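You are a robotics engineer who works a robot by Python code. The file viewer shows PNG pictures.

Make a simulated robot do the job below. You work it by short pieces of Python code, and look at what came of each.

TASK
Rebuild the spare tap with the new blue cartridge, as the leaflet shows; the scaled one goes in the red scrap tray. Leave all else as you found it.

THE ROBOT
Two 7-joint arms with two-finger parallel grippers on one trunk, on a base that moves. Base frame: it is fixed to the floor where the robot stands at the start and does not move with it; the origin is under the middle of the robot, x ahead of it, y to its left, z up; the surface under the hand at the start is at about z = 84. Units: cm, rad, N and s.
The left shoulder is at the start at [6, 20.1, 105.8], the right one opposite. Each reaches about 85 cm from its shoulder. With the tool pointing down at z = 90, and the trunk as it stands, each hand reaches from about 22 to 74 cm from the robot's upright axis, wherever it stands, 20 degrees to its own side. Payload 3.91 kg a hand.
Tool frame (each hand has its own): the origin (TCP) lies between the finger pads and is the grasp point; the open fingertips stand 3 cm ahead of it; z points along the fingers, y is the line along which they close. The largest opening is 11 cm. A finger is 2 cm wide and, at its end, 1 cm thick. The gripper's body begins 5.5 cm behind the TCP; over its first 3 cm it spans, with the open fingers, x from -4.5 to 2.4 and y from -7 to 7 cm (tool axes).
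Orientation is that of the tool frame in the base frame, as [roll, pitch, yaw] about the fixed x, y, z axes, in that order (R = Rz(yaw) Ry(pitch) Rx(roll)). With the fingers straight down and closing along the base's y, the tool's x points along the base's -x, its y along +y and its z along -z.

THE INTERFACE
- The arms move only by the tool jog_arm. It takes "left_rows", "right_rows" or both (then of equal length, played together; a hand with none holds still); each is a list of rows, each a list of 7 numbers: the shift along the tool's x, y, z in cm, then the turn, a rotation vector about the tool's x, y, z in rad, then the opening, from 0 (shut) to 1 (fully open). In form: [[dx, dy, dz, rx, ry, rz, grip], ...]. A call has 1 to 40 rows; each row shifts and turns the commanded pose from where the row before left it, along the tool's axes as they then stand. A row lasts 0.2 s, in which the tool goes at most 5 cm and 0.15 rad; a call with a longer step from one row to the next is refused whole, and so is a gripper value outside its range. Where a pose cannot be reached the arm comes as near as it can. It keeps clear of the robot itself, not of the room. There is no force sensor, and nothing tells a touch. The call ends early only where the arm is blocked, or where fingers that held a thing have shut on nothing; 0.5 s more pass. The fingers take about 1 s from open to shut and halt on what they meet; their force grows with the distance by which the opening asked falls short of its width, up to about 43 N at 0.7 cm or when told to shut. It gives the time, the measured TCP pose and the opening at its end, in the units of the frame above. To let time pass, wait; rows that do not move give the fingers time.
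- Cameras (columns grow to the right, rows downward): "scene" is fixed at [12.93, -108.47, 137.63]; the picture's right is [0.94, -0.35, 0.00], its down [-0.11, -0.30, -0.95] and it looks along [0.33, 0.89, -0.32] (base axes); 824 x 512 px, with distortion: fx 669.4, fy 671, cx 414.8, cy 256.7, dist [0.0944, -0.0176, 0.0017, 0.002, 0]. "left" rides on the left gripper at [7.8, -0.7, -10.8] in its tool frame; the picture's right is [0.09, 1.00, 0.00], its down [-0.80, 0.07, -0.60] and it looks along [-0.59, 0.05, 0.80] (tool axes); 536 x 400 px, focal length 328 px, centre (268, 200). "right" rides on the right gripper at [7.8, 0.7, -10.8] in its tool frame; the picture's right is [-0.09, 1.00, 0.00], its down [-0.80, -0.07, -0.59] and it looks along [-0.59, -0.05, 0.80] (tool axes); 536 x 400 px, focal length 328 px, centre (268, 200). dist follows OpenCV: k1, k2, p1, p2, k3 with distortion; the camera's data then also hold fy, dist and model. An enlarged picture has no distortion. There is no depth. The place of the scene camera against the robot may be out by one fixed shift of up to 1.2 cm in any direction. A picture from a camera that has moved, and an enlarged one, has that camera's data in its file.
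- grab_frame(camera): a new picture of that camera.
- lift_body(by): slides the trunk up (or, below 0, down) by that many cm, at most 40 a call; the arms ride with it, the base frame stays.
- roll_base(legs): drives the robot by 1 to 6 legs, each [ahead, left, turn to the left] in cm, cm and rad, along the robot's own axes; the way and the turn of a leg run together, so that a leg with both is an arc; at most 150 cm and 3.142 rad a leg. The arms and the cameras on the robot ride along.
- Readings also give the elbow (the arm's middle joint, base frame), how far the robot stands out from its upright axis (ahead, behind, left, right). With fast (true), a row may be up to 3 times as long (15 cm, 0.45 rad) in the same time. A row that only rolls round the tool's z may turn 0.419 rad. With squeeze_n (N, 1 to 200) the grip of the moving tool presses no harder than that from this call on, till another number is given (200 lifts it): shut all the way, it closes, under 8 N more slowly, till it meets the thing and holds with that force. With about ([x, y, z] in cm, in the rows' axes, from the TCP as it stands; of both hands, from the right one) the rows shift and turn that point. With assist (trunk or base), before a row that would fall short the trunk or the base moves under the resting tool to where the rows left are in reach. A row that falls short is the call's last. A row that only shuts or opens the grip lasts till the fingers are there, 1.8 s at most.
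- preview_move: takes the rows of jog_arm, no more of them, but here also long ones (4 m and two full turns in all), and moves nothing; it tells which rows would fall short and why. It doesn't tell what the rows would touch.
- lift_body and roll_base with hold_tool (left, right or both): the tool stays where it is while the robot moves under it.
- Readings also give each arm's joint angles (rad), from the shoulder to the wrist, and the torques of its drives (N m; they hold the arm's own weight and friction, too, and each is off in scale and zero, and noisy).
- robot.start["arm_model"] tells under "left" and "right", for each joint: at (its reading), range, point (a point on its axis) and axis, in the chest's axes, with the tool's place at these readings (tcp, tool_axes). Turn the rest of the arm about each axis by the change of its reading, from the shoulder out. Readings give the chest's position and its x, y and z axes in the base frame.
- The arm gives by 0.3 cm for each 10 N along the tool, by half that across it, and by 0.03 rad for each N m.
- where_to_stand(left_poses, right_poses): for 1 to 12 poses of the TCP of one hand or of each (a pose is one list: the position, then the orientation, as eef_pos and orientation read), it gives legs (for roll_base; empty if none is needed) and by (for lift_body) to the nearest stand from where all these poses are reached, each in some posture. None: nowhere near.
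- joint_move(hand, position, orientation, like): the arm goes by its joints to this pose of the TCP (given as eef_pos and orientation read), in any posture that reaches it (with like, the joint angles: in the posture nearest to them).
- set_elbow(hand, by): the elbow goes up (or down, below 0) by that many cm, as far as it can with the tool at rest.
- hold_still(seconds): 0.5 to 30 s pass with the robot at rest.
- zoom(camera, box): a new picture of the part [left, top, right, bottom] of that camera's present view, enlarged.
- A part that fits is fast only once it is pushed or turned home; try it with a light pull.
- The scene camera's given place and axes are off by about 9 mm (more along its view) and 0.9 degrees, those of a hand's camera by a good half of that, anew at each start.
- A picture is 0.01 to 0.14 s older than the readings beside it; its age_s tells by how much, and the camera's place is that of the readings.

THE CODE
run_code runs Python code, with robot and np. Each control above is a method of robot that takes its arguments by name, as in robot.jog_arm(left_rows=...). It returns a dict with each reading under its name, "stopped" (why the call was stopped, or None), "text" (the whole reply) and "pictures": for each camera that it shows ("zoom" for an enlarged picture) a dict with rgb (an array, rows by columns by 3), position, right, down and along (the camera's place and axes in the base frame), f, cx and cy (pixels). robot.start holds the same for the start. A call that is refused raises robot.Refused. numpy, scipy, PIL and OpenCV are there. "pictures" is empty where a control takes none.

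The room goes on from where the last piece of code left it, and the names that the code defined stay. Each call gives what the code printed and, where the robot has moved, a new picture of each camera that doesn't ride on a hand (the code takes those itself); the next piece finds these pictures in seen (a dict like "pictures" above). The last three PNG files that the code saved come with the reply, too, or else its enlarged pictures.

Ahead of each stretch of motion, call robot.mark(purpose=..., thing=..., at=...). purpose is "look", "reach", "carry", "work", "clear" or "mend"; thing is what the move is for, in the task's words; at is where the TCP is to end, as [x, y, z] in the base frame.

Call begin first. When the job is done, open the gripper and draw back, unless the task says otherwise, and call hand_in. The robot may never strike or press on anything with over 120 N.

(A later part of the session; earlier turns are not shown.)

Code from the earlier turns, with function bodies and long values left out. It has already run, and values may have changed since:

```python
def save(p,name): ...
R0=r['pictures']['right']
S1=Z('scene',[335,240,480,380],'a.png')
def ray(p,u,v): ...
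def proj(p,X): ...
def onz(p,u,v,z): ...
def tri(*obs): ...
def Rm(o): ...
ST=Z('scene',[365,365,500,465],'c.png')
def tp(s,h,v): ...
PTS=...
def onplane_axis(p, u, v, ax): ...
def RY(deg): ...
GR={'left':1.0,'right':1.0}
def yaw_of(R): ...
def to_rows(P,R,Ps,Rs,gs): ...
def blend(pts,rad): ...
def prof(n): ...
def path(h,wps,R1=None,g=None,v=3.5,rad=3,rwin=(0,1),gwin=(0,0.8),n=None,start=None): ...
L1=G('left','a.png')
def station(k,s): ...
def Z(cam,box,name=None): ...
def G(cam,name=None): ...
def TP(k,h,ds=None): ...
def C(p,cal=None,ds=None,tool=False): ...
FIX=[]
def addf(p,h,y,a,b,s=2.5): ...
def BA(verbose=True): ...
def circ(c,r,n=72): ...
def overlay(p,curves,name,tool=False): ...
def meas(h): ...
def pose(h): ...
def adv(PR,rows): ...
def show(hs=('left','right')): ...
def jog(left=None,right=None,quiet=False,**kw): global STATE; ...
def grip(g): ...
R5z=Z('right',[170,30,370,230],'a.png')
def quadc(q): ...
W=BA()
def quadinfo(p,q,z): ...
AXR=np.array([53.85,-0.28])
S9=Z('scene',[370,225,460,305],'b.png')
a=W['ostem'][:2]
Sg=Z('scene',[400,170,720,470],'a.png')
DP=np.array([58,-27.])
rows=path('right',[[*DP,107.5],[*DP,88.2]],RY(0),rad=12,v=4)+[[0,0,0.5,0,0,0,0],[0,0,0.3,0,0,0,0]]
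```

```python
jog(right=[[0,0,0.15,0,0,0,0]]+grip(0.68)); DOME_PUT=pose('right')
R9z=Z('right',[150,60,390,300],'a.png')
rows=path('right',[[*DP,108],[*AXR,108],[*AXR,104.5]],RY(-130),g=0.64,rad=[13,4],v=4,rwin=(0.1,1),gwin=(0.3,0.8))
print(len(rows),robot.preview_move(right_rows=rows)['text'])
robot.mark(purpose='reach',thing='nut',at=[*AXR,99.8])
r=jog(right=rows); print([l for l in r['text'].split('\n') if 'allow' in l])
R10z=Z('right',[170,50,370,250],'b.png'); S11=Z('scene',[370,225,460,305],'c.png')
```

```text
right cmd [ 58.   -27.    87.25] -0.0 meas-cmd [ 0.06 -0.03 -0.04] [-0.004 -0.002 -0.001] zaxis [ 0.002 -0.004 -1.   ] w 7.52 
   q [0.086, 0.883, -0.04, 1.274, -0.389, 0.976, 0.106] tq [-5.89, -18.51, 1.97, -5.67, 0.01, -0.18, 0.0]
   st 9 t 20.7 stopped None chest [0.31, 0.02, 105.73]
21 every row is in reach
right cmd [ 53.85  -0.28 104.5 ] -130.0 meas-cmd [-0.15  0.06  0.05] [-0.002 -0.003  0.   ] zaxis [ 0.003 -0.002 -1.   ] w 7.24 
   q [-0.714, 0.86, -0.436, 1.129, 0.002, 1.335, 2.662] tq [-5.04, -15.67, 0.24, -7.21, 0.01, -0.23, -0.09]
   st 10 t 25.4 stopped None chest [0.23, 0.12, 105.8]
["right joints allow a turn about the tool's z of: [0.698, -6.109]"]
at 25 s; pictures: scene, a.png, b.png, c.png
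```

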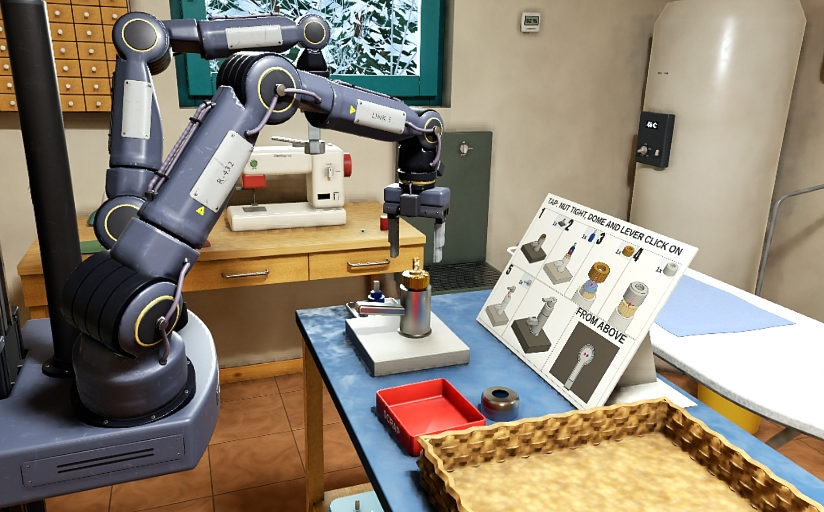

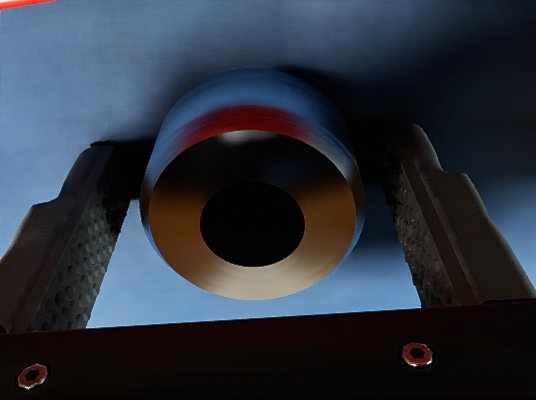

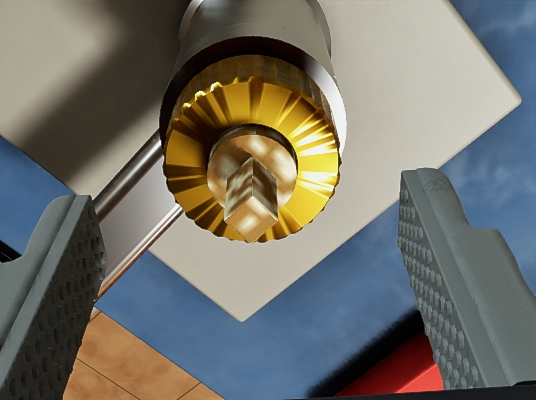

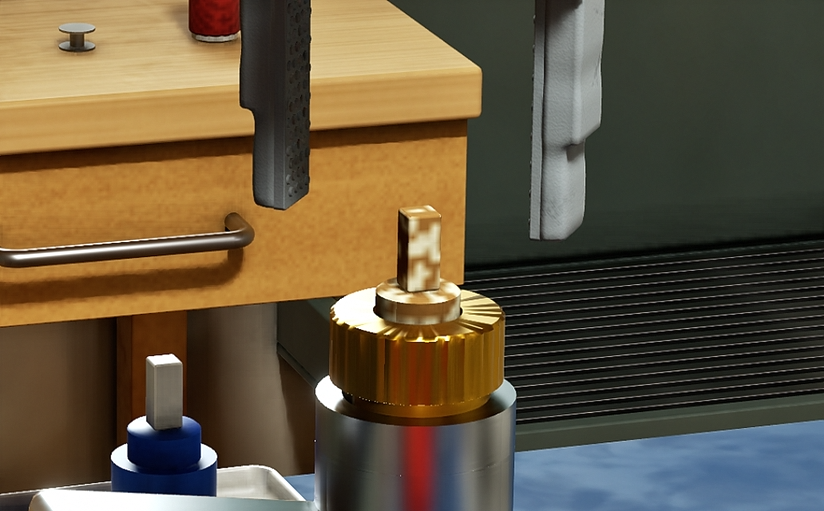

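```python
R10s=Z('right',[223,115,303,175],'a.png')
PTS['c1']+=[(R10z,242,322)];PTS['c2']+=[(R10z,522,101)]
PTS['ostem']+=[(R10z,250.5,221)]
addf(R10z,'right',-3.6,None,(90,196)); addf(R10z,'right',3.6,(397,239),(401,170))
addf(S11,'right',3.6,(541,239),None); addf(S11,'right',-3.6,(286,210),(309,192))
W=BA()
P,R=TP(10,'right'); print('in tool',R.T@(W['ostem']-P),'world',W['ostem']-P,'P',P)
```

```text
scene [-0.148  0.201 -1.105  0.027  0.003 -0.019]
left [-0.527  0.085  0.267  0.001  0.011  0.002]
right [ 0.262  0.021 -0.087 -0.002  0.007 -0.004]
(0, 'left') [ 0.073 -0.014 -0.11  -0.001 -0.     0.   ]
(0, 'right') [-0.116  0.07   0.022 -0.     0.     0.001]
(1, 'left') [ 0.051 -0.007  0.025  0.004  0.001 -0.001]
(2, 'left') [ 0.01  -0.014  0.071  0.    -0.     0.   ]
(5, 'left') [-0.035 -0.06   0.017 -0.001  0.    -0.001]
(5, 'right') [-0.045  0.048 -0.036 -0.001  0.    -0.   ]
(10, 'right') [ 0.053 -0.009 -0.005  0.    -0.    -0.   ]
c1 [ 42.911 -10.086  87.125] [(0.2, 2.6), (0.3, 4.3), (-0.6, -1.7), (-1.0, -0.2)]
c2 [ 60.561 -10.191  87.226] [(-0.5, -0.5), (-0.3, 0.0), (-0.1, -0.8), (0.4, 0.5), (0.3, 0.1)]
c3 [43.04   9.972 86.572] [(-1.1, 6.4), (0.3, -2.6), (0.5, 5.9), (-4.1, 1.3)]
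stem [51.891 17.855 91.386] [(2.0, 2.2), (0.1, -0.0), (0.3, 0.1), (-0.3, -0.2)]
blue [ 53.798  -0.889 102.467] [(-1.2, -0.8), (0.2, 0.1), (0.2, -0.1), (-0.3, 0.0)]
t3 [ 52.45  -33.063  87.502] [(0.2, -0.1), (0.0, -0.0)]
t4 [ 41.116 -33.769  87.394] [(0.2, -0.1), (0.0, -0.0)]
red [ 53.816   0.294 102.463] [(-0.3, -0.2), (-0.3, 0.0), (0.2, -0.0)]
c4 [60.693  9.523 87.202] [(0.7, 0.5), (-0.2, -0.2), (-0.1, -0.1), (-1.1, -0.1)]
ostem [ 53.826  -0.249 101.719] [(0.0, 0.0), (0.3, -0.0), (-0.0, -0.0), (0.0, 0.0)]
fix [(1.9, 3.0), (-1.1, -2.1), (-1.8, 2.4), (0.9, -2.5), (1.3, 2.7), (-0.6, -1.3), (-0.2, 1.0), (-0.0, -2.9), (0.5, -1.0), (1.3, -1.2), (0.9, 1.2), (0.0, 0.8), (0.3, 0.7), (0.3, 0.1), (-0.9, -0.5), (0.2, -1.4), (-1.3, -2.4), (-0.2, -2.4), (-1.2, 1.6), (-0.9, 0.2), (1.9, 9.5), (1.9, -1.0), (-1.8, 3.7), (-1.7, -1.7), (-0.3, -0.7), (0.7, 0.9), (3.1, -1.0), (-2.9, 0.2), (-1.5, -2.5), (-0.5, -2.4), (0.2, -1.9), (0.1, 1.4), (1.1, 1.8), (1.6, 2.1), (-0.5, -1.6), (-0.7, 1.8), (-0.4, -1.4), (1.6, -2.8), (-0.3, 3.9), (-1.1, -1.2), (-15.1, 0.1), (0.4, 0.2), (2.4, -0.6)]
cost 53.46553831638425
in tool [0.031 0.059 2.827] world [ 0.073 -0.02  -2.827] P [ 53.753  -0.229 104.545]
at 25 s; pictures: a.png
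```

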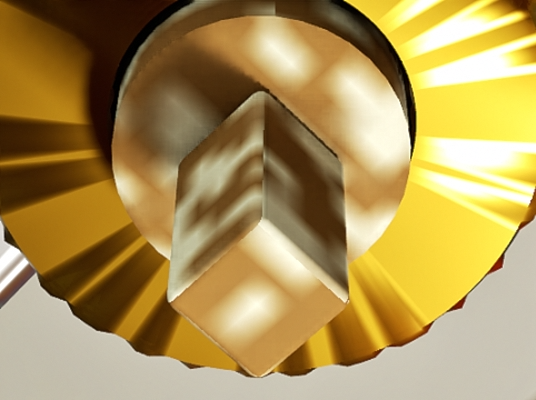

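```python
FIX.pop(-3)
NX=AXR+[0.05,-0.02]
jog(right=path('right',[[*NX,102.5],[*NX,99.75]],g=0.6,v=2,rad=1.5)+grip(0))
R11=G('right'); R11z=Z('right',[150,60,390,300],'a.png'); S12n=Z('scene',[395,260,440,300]); NUT_ON=pose('right')
robot.mark(purpose='work',thing='nut',at=[*NX,100.1])
jog(right=[[0,0,-0.05*a,0,0,-a,0] for a in(0.08,0.12,0.15,0.15)])
R12z=Z('right',[150,60,390,300],'b.png'); S13=Z('scene',[335,240,480,380],'c.png')
```

```text
right cmd [53.9  -0.3  99.75] -130.0 meas-cmd [-0.04  0.01 -0.16] [-0.001 -0.001  0.002] zaxis [ 0.001 -0.001 -1.   ] w 4.96 
   q [-0.691, 0.906, -0.433, 1.211, 0.014, 1.206, 2.653] tq [-6.3, -16.53, 0.05, -6.81, -0.03, -0.32, 0.05]
   st 11 t 27.5 stopped None chest [0.25, 0.12, 105.8]
right cmd [53.9   -0.3   99.775] -101.4 meas-cmd [-0.03   0.01  -0.165] [-0.003  0.001  0.003] zaxis [-0.001 -0.003 -1.   ] w 4.96 
   q [-0.62, 0.888, -0.297, 1.208, -0.099, 1.211, 2.224] tq [-5.87, -18.45, 1.24, -9.83, -0.03, -0.82, -0.07]
   st 12 t 28.7 stopped None chest [0.15, 0.13, 105.92]
at 29 s; pictures: scene, a.png, b.png, c.png
```

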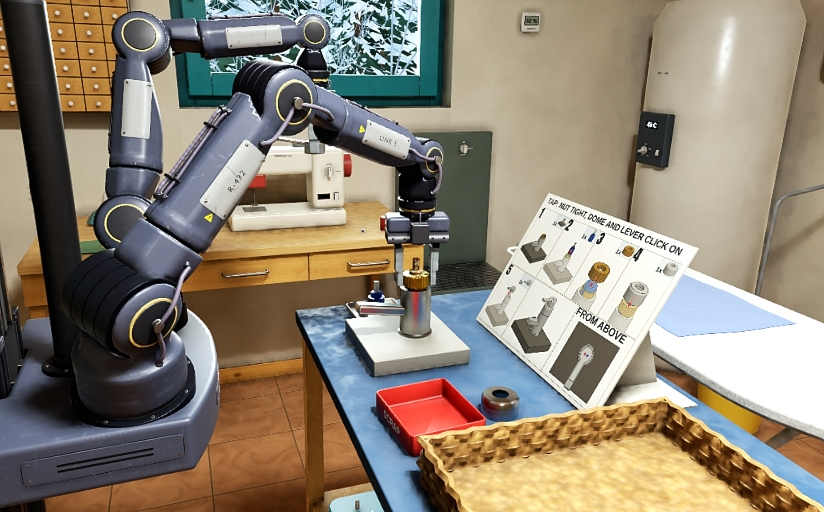

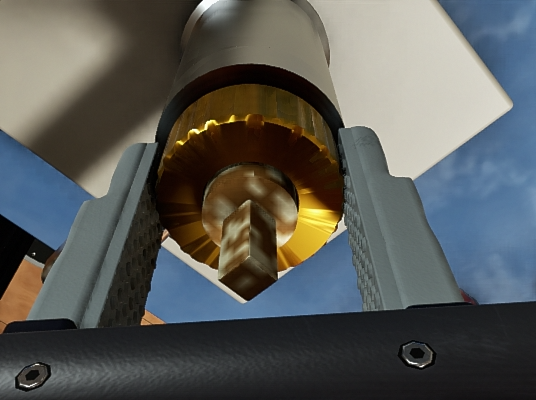

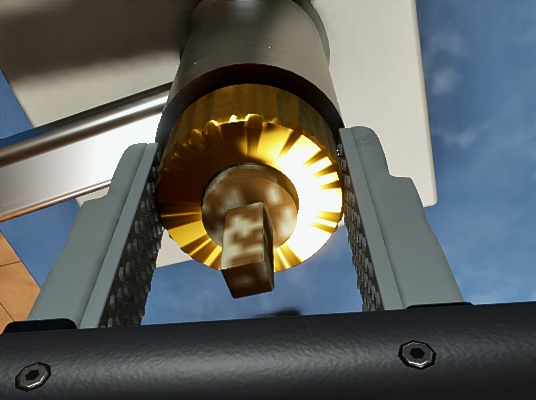

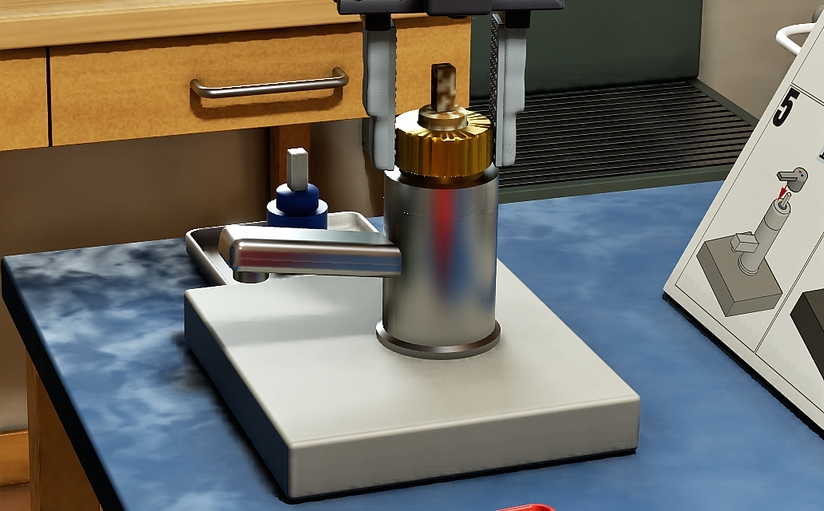

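```python
def turn(deg,pitch,g,step=0.36):
    a=np.radians(deg)
    for n in range(2,41):
        d=np.diff(np.r_[0,prof(n)])*a
        if abs(d).max()<=step: break
    return [[0,0,float(-pitch*x/(2*np.pi)),0,0,float(-x),g] for x in d]
rows=turn(151.4,0.2,0)
try: jog(right=rows)
except robot.Refused as e: print('refused',e)
R13z=Z('right',[150,60,390,300],'a.png'); S14n=Z('scene',[395,260,440,300],'c.png'); save(S12n,'b.png')
```

```text
right cmd [53.9   -0.3   99.859] 50.0 meas-cmd [-0.09   0.05  -0.349] [ 0.004 -0.004  0.003] zaxis [ 0.004  0.004 -1.   ] w 4.96 
   q [-0.312, 0.878, 0.267, 1.211, -0.531, 1.288, -0.166] tq [-5.39, -19.07, 3.24, -8.81, -0.5, -0.48, -0.11]
   st 13 t 31.4 stopped None chest [0.22, 0.12, 105.66]
at 31 s; pictures: scene, a.png, c.png, b.png
```

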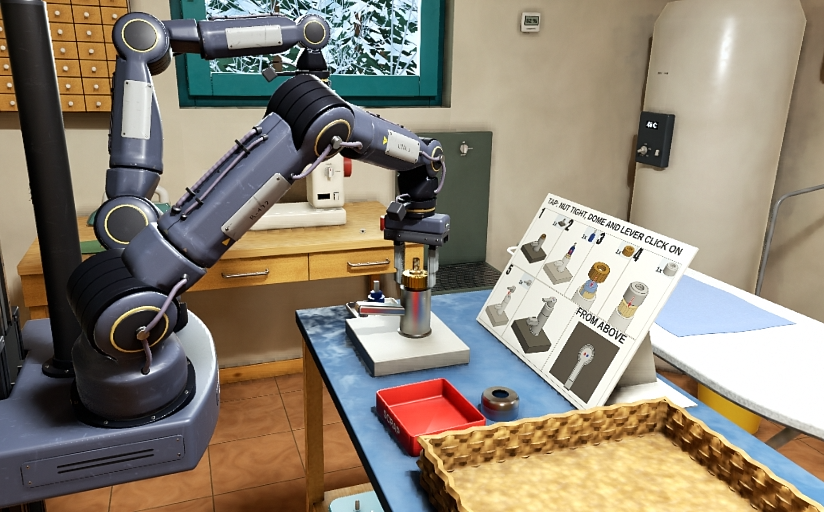

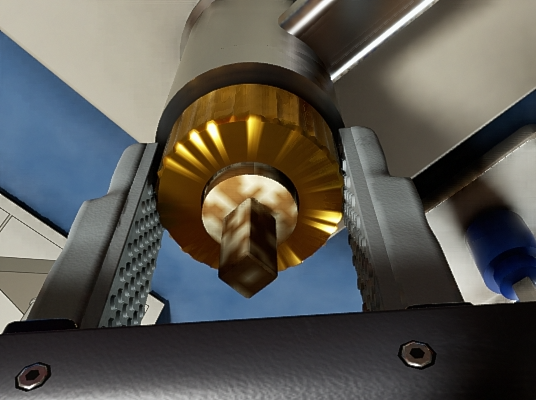

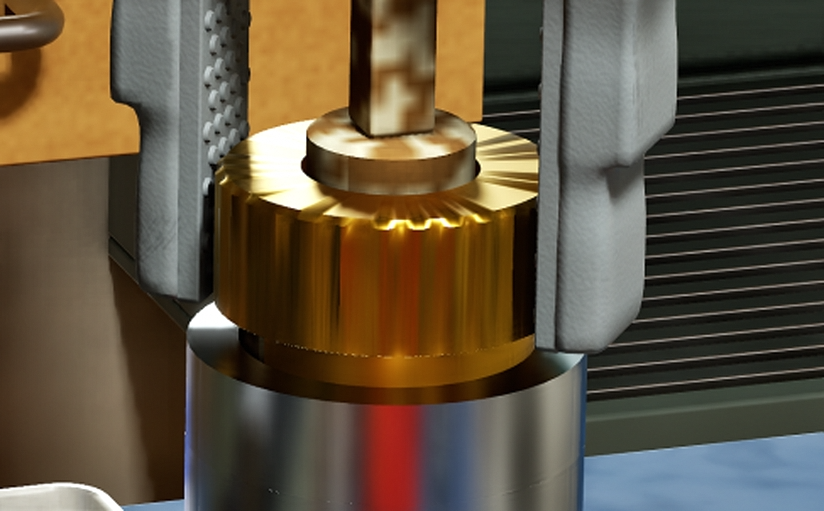

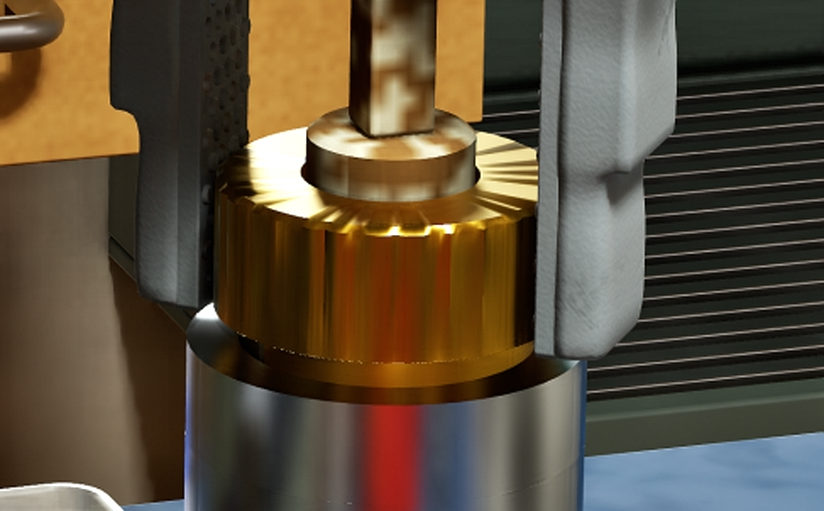

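```python
rows=turn(160,0.3,0); print(robot.preview_move(right_rows=rows)['text'])
r=jog(right=rows); print([l for l in r['text'].split('\n') if 'allow' in l])
R14z=Z('right',[150,60,390,300],'a.png'); S15n=Z('scene',[395,260,440,300],'c.png')
```

```text
every row is in reach
right cmd [53.9   -0.3   99.992] -150.0 meas-cmd [-0.04  -0.05  -0.282] [-0.001 -0.     0.009] zaxis [ 0.    -0.001 -1.   ] w 4.96 
   q [-0.079, 0.986, 0.745, 1.208, -0.894, 1.45, -2.782] tq [-5.82, -21.77, 6.09, -7.85, -0.53, -0.59, -0.08]
   st 14 t 34.0 stopped None chest [0.24, 0.1, 105.81]
["right joints allow a turn about the tool's z of: [6.283, -0.349]"]
at 34 s; pictures: scene, a.png, c.png
```

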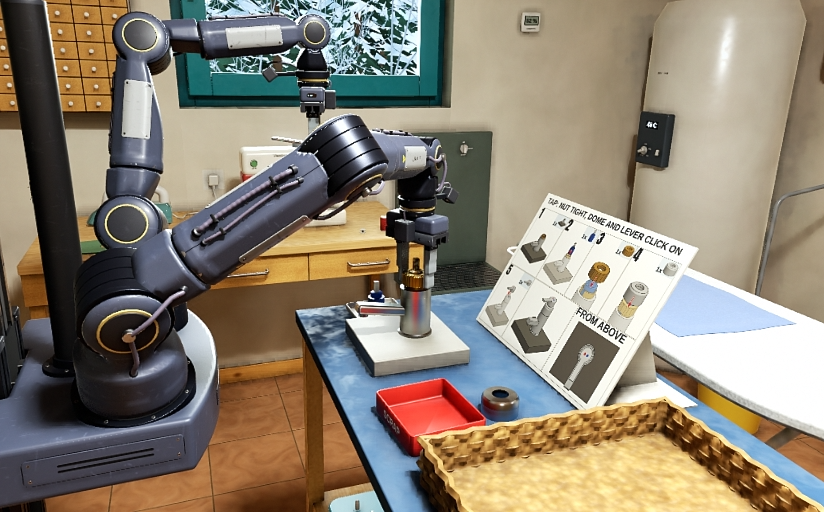

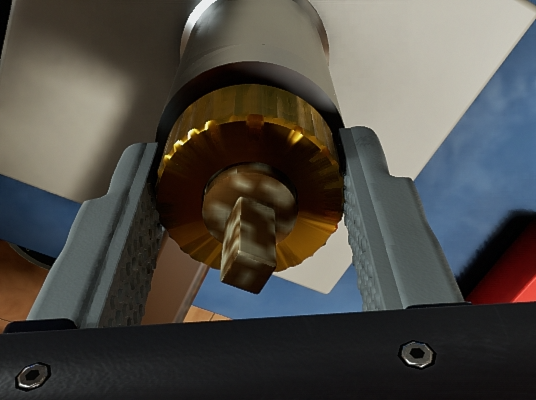

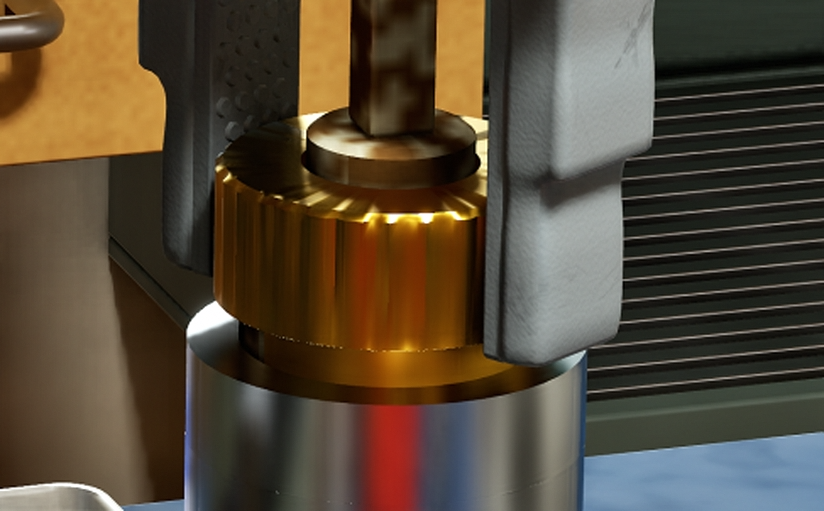

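```python
rows=grip(0.58)+turn(-340,0.05,0.58,step=0.41)
jog(right=rows); 
jog(right=grip(0))
R16z=Z('right',[150,60,390,300],'a.png'); S16n=Z('scene',[395,260,440,300],'b.png')
jog(right=turn(180,0.45,0))
S17n=Z('scene',[395,260,440,300],'c.png')
```

```text
right cmd [53.9   -0.3   99.945] -130.0 meas-cmd [0.07  0.11  0.035] [-0.003 -0.001 -0.004] zaxis [ 0.001 -0.003 -1.   ] w 6.34 
   q [-0.686, 0.906, -0.419, 1.199, 0.0, 1.22, 2.665] tq [-5.09, -16.94, 0.23, -7.04, -0.07, -0.15, -0.06]
   st 15 t 38.8 stopped None chest [0.24, 0.15, 105.89]
right cmd [53.9   -0.3   99.945] -130.0 meas-cmd [-0.03  -0.01   0.045] [-0.    -0.    -0.003] zaxis [ 0. -0. -1.] w 4.98 
   q [-0.684, 0.906, -0.419, 1.197, 0.002, 1.22, 2.663] tq [-4.26, -15.5, -0.14, -7.7, -0.11, -0.29, -0.08]
   st 16 t 40.1 stopped None chest [0.19, 0.15, 105.89]
right cmd [ 53.9   -0.3  100.17] 50.0 meas-cmd [-0.02 -0.08 -0.06] [-0.004  0.004  0.005] zaxis [-0.004 -0.004 -1.   ] w 4.98 
   q [-0.323, 0.878, 0.255, 1.197, -0.52, 1.309, -0.176] tq [-6.49, -17.61, 3.38, -8.23, -0.2, -1.38, -0.1]
   st 17 t 43.0 stopped None chest [0.1, 0.06, 105.78]
at 43 s; pictures: scene, a.png, b.png, c.png
```

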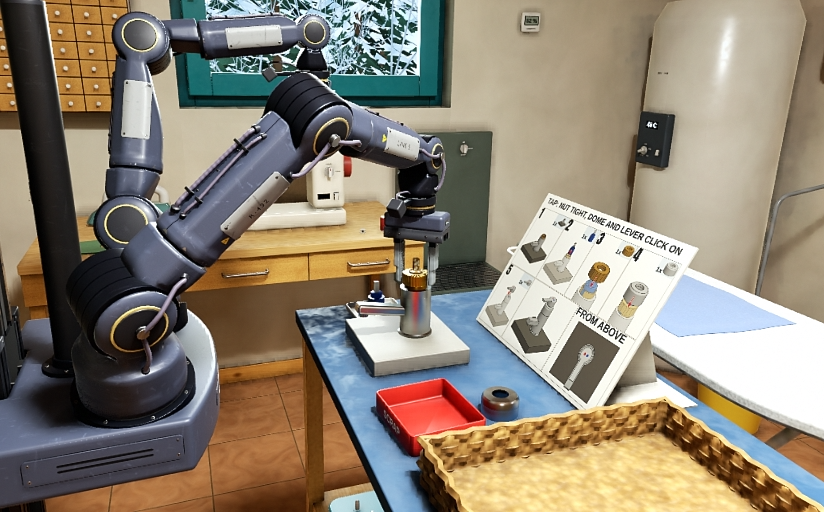

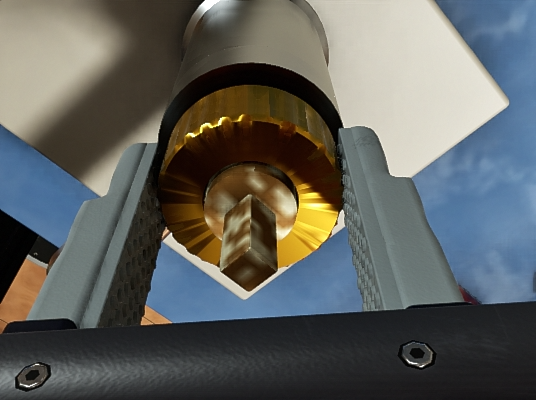

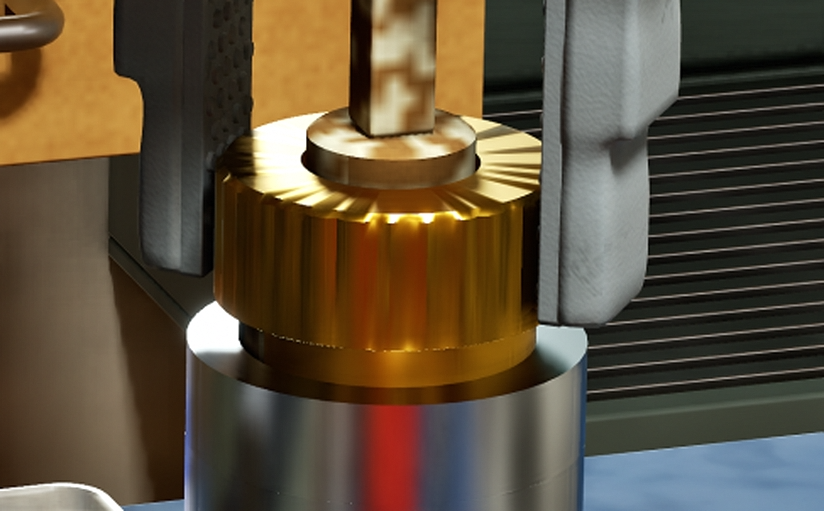

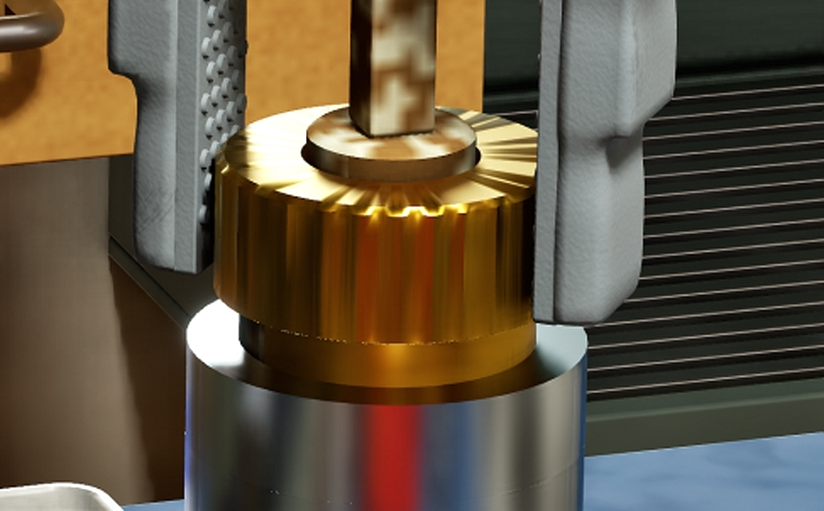

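```python
jog(right=turn(160,0.5,0))
S18n=Z('scene',[395,260,440,300],'c.png'); R18z=Z('right',[150,60,390,300],'a.png')
```

```text
right cmd [ 53.9    -0.3   100.392] -150.0 meas-cmd [ 0.05   0.18  -0.242] [ 0.001 -0.004 -0.   ] zaxis [ 0.004  0.001 -1.   ] w 4.98 
   q [-0.079, 0.984, 0.759, 1.199, -0.899, 1.463, -2.775] tq [-6.56, -21.03, 6.56, -6.8, -0.11, -0.07, -0.08]
   st 18 t 45.5 stopped None chest [0.31, 0.08, 105.68]
at 45 s; pictures: scene, c.png, a.png
```

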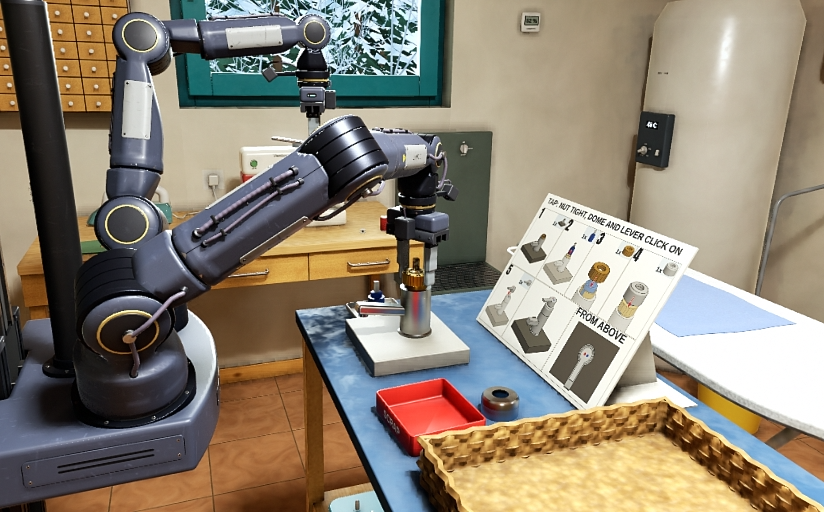

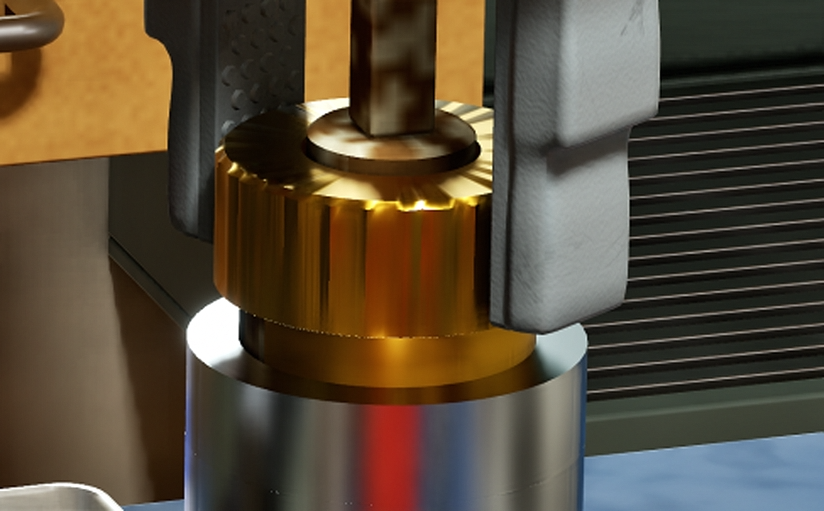

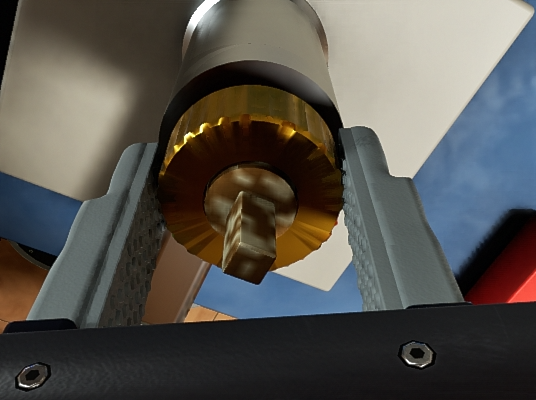

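```python
jog(right=[[0,0,-0.15,0,0,0,0]]*2)
S19n=Z('scene',[395,260,440,300],'c.png')
```

```text
right cmd [ 53.9    -0.3   100.692] -150.0 meas-cmd [ 0.05   0.18  -0.542] [ 0.001 -0.004 -0.   ] zaxis [ 0.004  0.001 -1.   ] w 4.98 
   q [-0.079, 0.984, 0.759, 1.201, -0.899, 1.463, -2.773] tq [-8.38, -25.05, 7.31, -8.23, -0.01, 0.23, 0.02]
   st 19 t 46.0 stopped None chest [0.34, 0.08, 105.67]
at 46 s; pictures: scene, c.png
```

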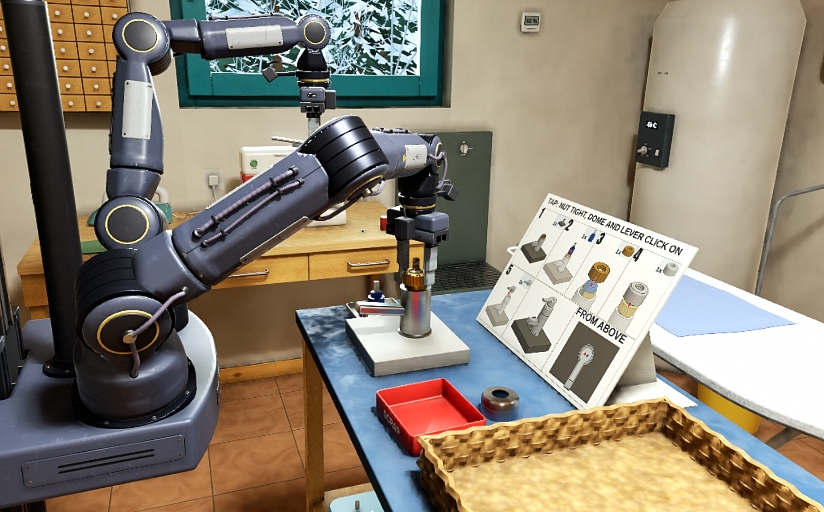

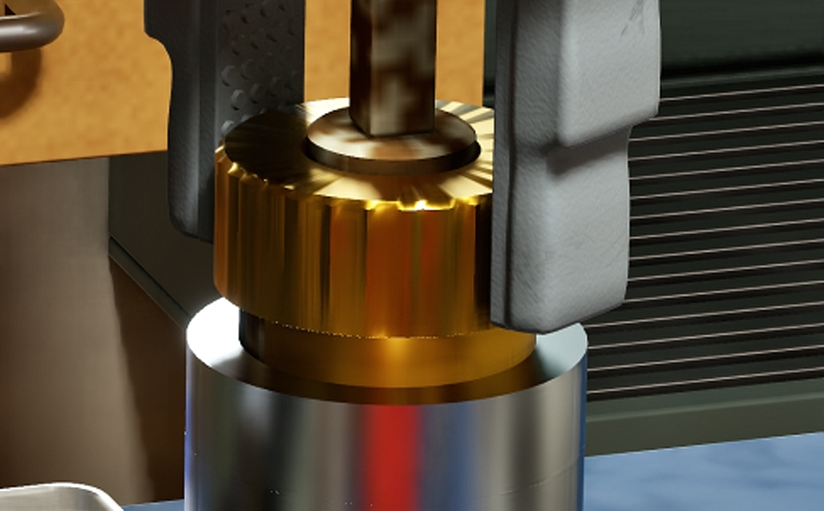

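```python
def wshift(h,d,g=None,start=None):
    P,R=start or pose(h); return [[*[float(x) for x in R.T@np.array(d,float)],0,0,0,GR[h] if g is None else g]]
rows=wshift('right',[-0.05,-0.06,-0.44])+grip(0.58)+turn(-340,0.0,0.58,step=0.41)+grip(0)
jog(right=rows)
R20z=Z('right',[150,60,390,300],'a.png'); S20n=Z('scene',[395,260,440,300],'b.png')
jog(right=turn(130,1.3,0))
S21n=Z('scene',[395,260,440,300],'c.png')
```

```text
right cmd [ 53.85   -0.36  100.252] -130.0 meas-cmd [-0.04   0.05  -0.032] [-0.001  0.003 -0.003] zaxis [-0.003 -0.001 -1.   ] w 4.83 
   q [-0.674, 0.894, -0.394, 1.197, -0.017, 1.229, 2.674] tq [-4.8, -16.8, -0.02, -8.5, -0.12, -0.54, -0.02]
   st 20 t 52.1 stopped None chest [0.18, 0.09, 105.9]
right cmd [ 53.85   -0.36  100.722] 0.0 meas-cmd [-0.09   0.02  -0.482] [-0.003 -0.001  0.005] zaxis [ 0.001 -0.003 -1.   ] w 4.83 
   q [-0.422, 0.859, 0.077, 1.201, -0.387, 1.272, 0.623] tq [-5.76, -23.3, 2.52, -10.26, -0.64, 0.19, -0.11]
   st 21 t 54.6 stopped None chest [0.34, 0.19, 105.75]
at 55 s; pictures: scene, a.png, b.png, c.png
```

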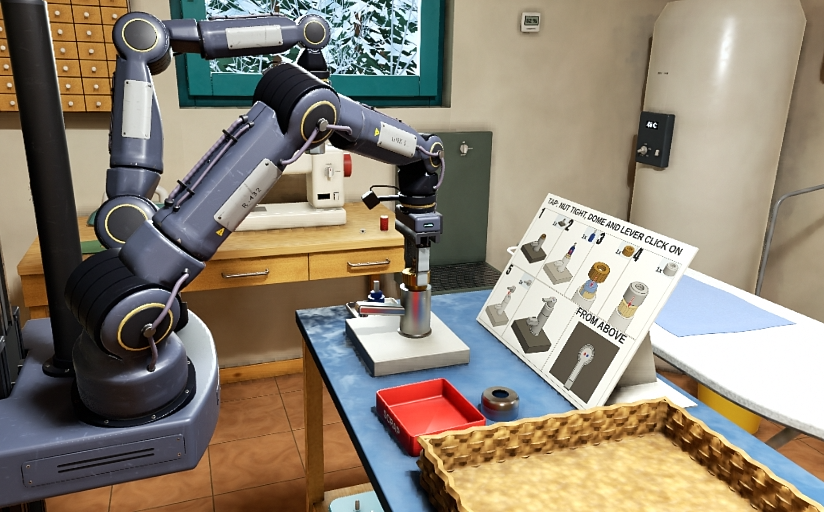

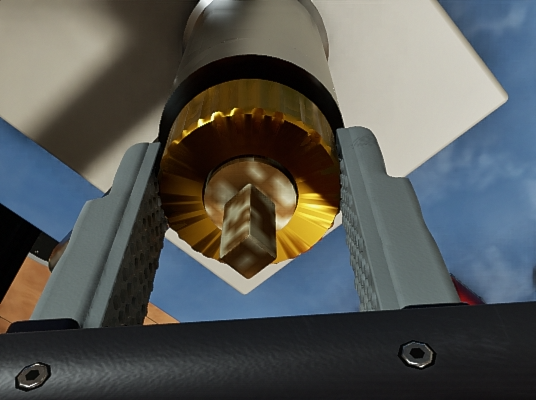

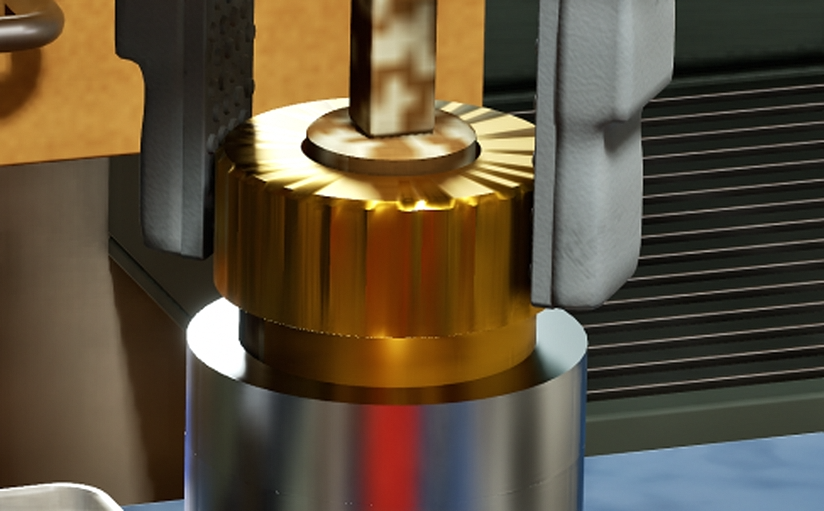

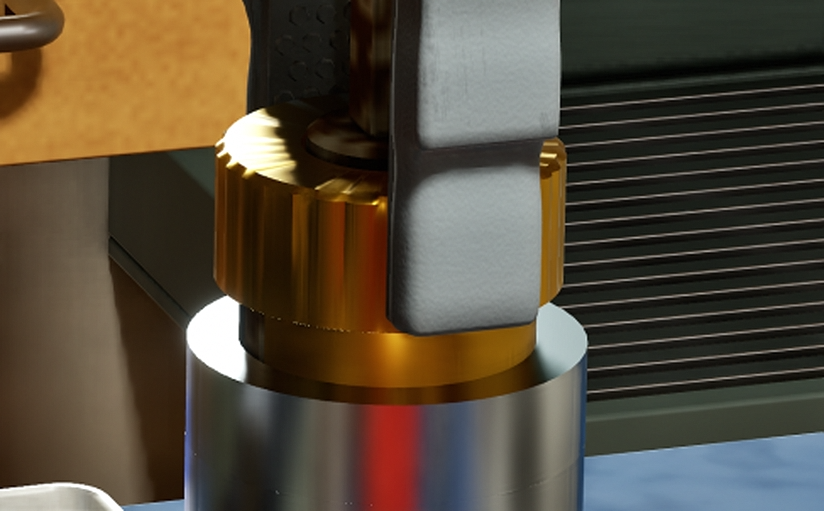

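```python
jog(right=turn(210,0.2,0))
S22n=Z('scene',[395,260,440,300],'c.png'); R22z=Z('right',[150,60,390,300],'a.png')
```

```text
right cmd [ 53.85   -0.36  100.839] -150.0 meas-cmd [-0.13   0.04  -0.299] [ 0.002 -0.     0.002] zaxis [ 0.     0.002 -1.   ] w 4.83 
   q [-0.079, 0.981, 0.759, 1.199, -0.892, 1.468, -2.775] tq [-7.44, -24.0, 7.76, -8.15, -0.24, -0.09, -0.06]
   st 22 t 57.8 stopped None chest [0.36, 0.14, 105.77]
at 58 s; pictures: scene, c.png, a.png
```

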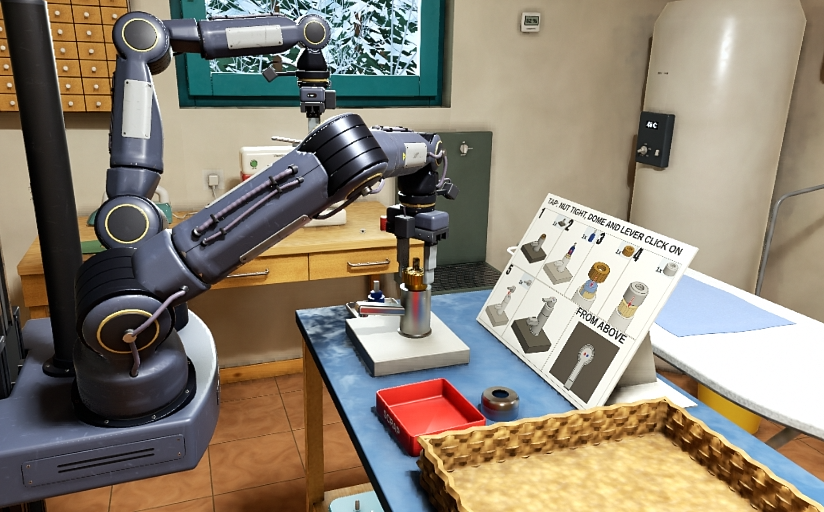

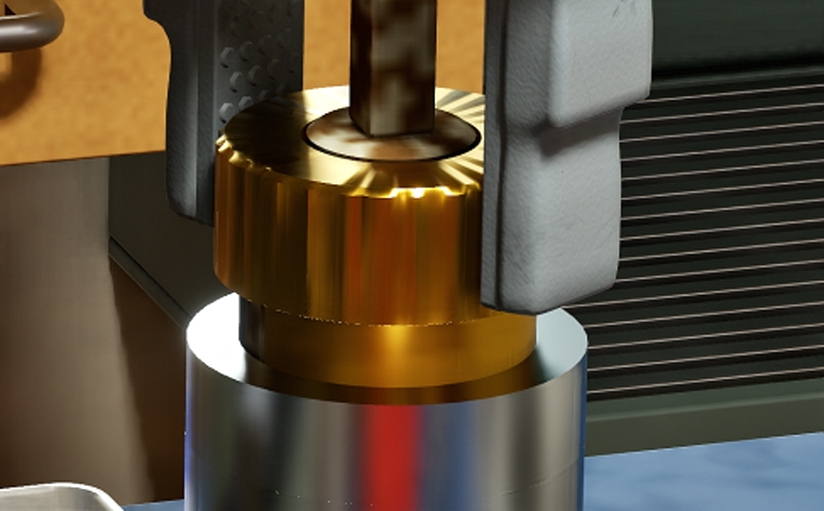

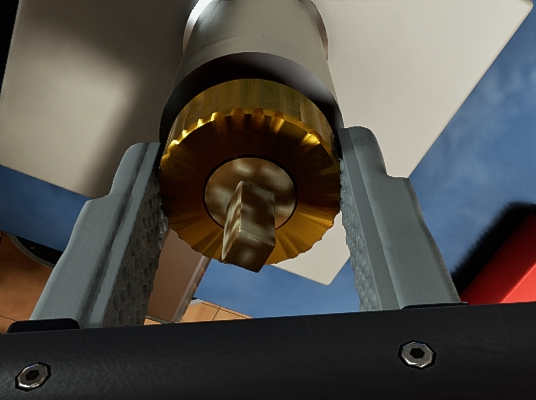

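```python
rows=wshift('right',[0.03,0.03,-0.39])+grip(0.58)+turn(-340,0.0,0.58,step=0.41)+grip(0)
jog(right=rows)
R23z=Z('right',[150,60,390,300],'a.png'); S23n=Z('scene',[395,260,440,300])
jog(right=turn(130,1.1,0))
S24n=Z('scene',[395,260,440,300],'c.png')
```

```text
right cmd [ 53.88   -0.33  100.449] -130.0 meas-cmd [-0.13   0.06   0.061] [-0.002 -0.001 -0.004] zaxis [ 0.001 -0.002 -1.   ] w 4.94 
   q [-0.684, 0.895, -0.41, 1.194, -0.007, 1.232, 2.672] tq [-5.95, -16.58, 0.85, -7.5, 0.32, -0.02, -0.03]
   st 23 t 63.4 stopped None chest [0.29, 0.15, 105.78]
right cmd [ 53.88   -0.33  100.846] 0.0 meas-cmd [-0.04  -0.03   0.014] [-0.002 -0.001  0.004] zaxis [ 0.001 -0.002 -1.   ] w 4.94 
   q [-0.414, 0.853, 0.093, 1.192, -0.396, 1.286, 0.623] tq [-5.0, -17.9, 2.25, -7.13, -0.11, 0.04, -0.07]
   st 24 t 65.8 stopped None chest [0.29, 0.16, 105.75]
at 66 s; pictures: scene, a.png, c.png
```

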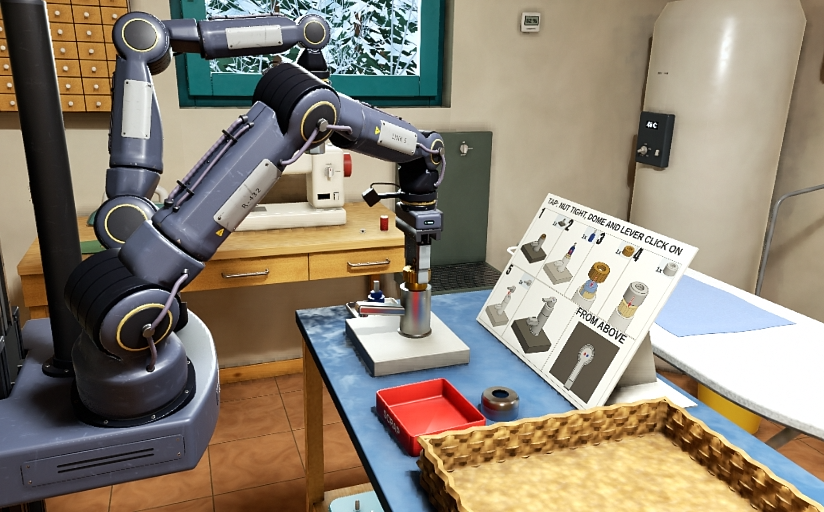

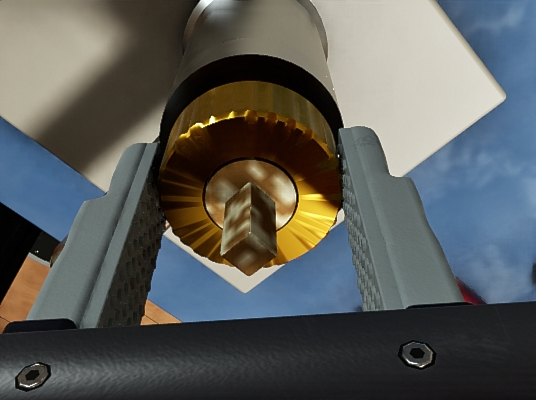

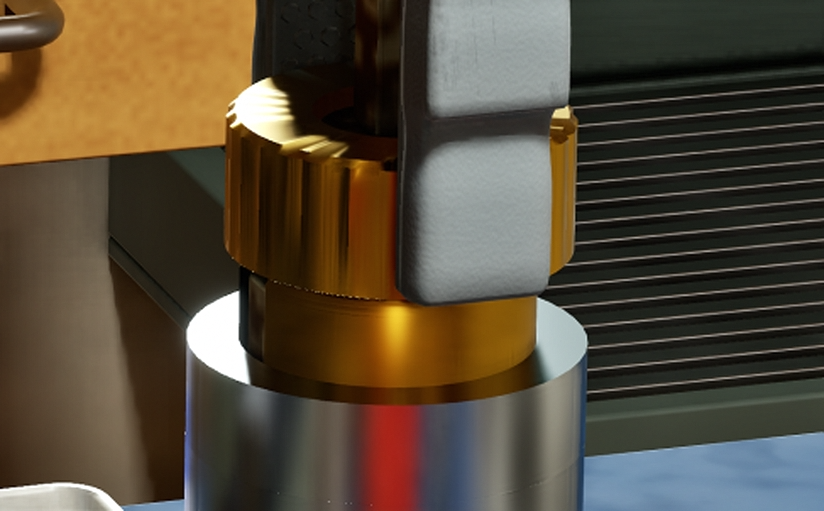

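```python
NP_=np.array([58,-18.])
robot.mark(purpose='carry',thing='nut',at=[*NP_,87.2])
jog(right=wshift('right',[-0.11,0.03,0.2])+[[0,0,-d,0,0,0,0] for d in(0.4,0.7,1.1,1.4,1.4,0.8)])
S25=Z('scene',[385,230,450,300],'a.png'); R25z=Z('right',[150,60,390,300],'b.png'); L25t=Z('left',[0,150,107,230],'c.png')
```

```text
right cmd [ 53.77   -0.3   106.846] 0.0 meas-cmd [-0.1    0.2   -0.026] [0.    0.    0.001] zaxis [-0.  0. -1.] w 4.94 
   q [-0.454, 0.813, 0.098, 1.079, -0.377, 1.443, 0.611] tq [-5.28, -17.0, 2.51, -7.11, 0.06, -0.12, 0.0]
   st 25 t 67.8 stopped None chest [0.29, 0.15, 105.75]
at 68 s; pictures: scene, a.png, b.png, c.png
```

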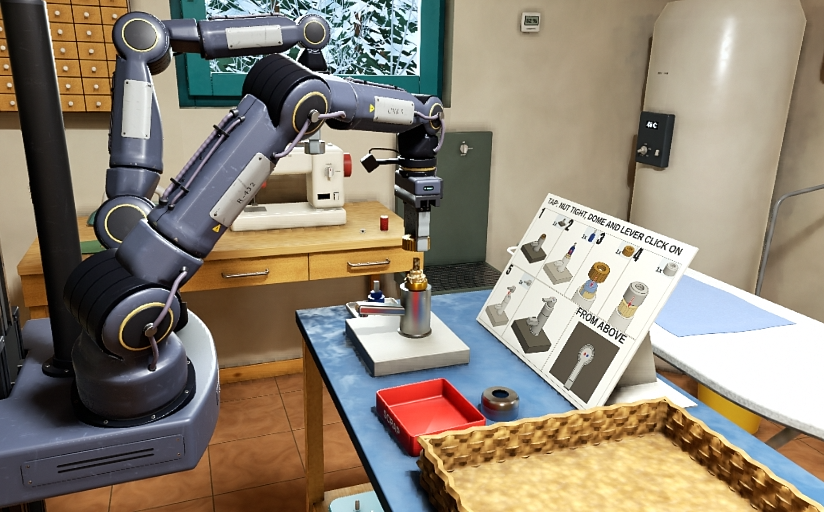

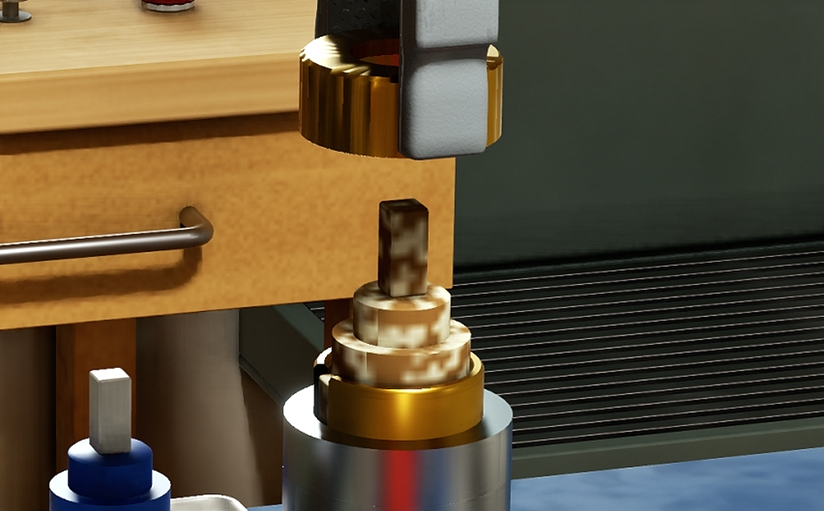

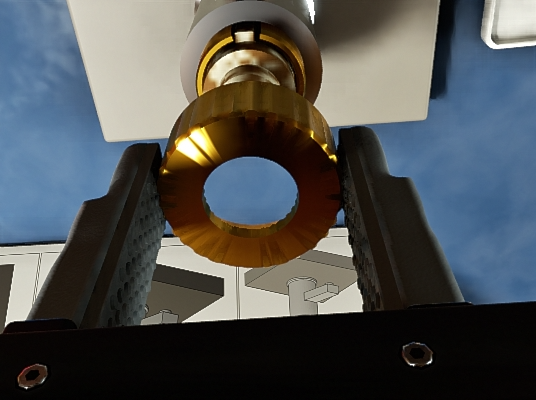

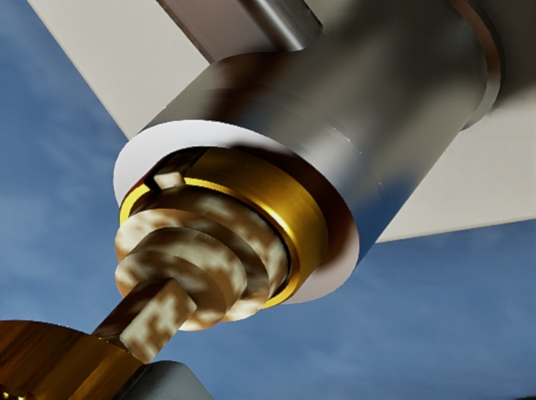

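```python
a=W['ostem'][:2]
for n,uv in dict(nutBL=(300,123),nutBR=(502,128),neckTL=(314,363),neckTR=(485,366),cbL=(332,331),cbR=(471,333),cnL=(353,293),cnR=(451,295),bodyL=(283,410),bodyR=(513,414)).items():
    print(n,onplane_axis(S25,*uv,a))
NP_=np.array([58,-17.3])
rows=path('right',[[*NP_,106.8],[*NP_,88.1]],RY(0),rad=10,v=4)+[[0,0,0.5,0,0,0,0],[0,0,0.3,0,0,0,0]]
robot.mark(purpose='carry',thing='nut',at=[*NP_,87.2])
jog(right=rows)
R26z=Z('right',[150,60,390,300],'a.png'); S26=Z('scene',[450,345,530,405],'b.png')
```

```text
nutBL (-2.55, 103.73)
nutBR (2.46, 103.71)
neckTL (-2.12, 97.44)
neckTR (2.19, 97.46)
cbL (-1.68, 98.3)
cbR (1.82, 98.32)
cnL (-1.17, 99.32)
cnR (1.29, 99.32)
bodyL (-2.88, 96.17)
bodyR (2.93, 96.19)
right cmd [ 58.  -17.3  87.3] -0.0 meas-cmd [ 0.02 -0.08  0.03] [0.    0.    0.002] zaxis [-0.  0. -1.] w 4.94 
   q [-0.049, 0.934, 0.024, 1.299, -0.45, 0.979, 0.328] tq [-6.26, -18.93, 2.44, -6.45, 0.02, -0.04, -0.06]
   st 26 t 71.3 stopped None chest [0.2, -0.14, 105.83]
at 71 s; pictures: scene, a.png, b.png
```

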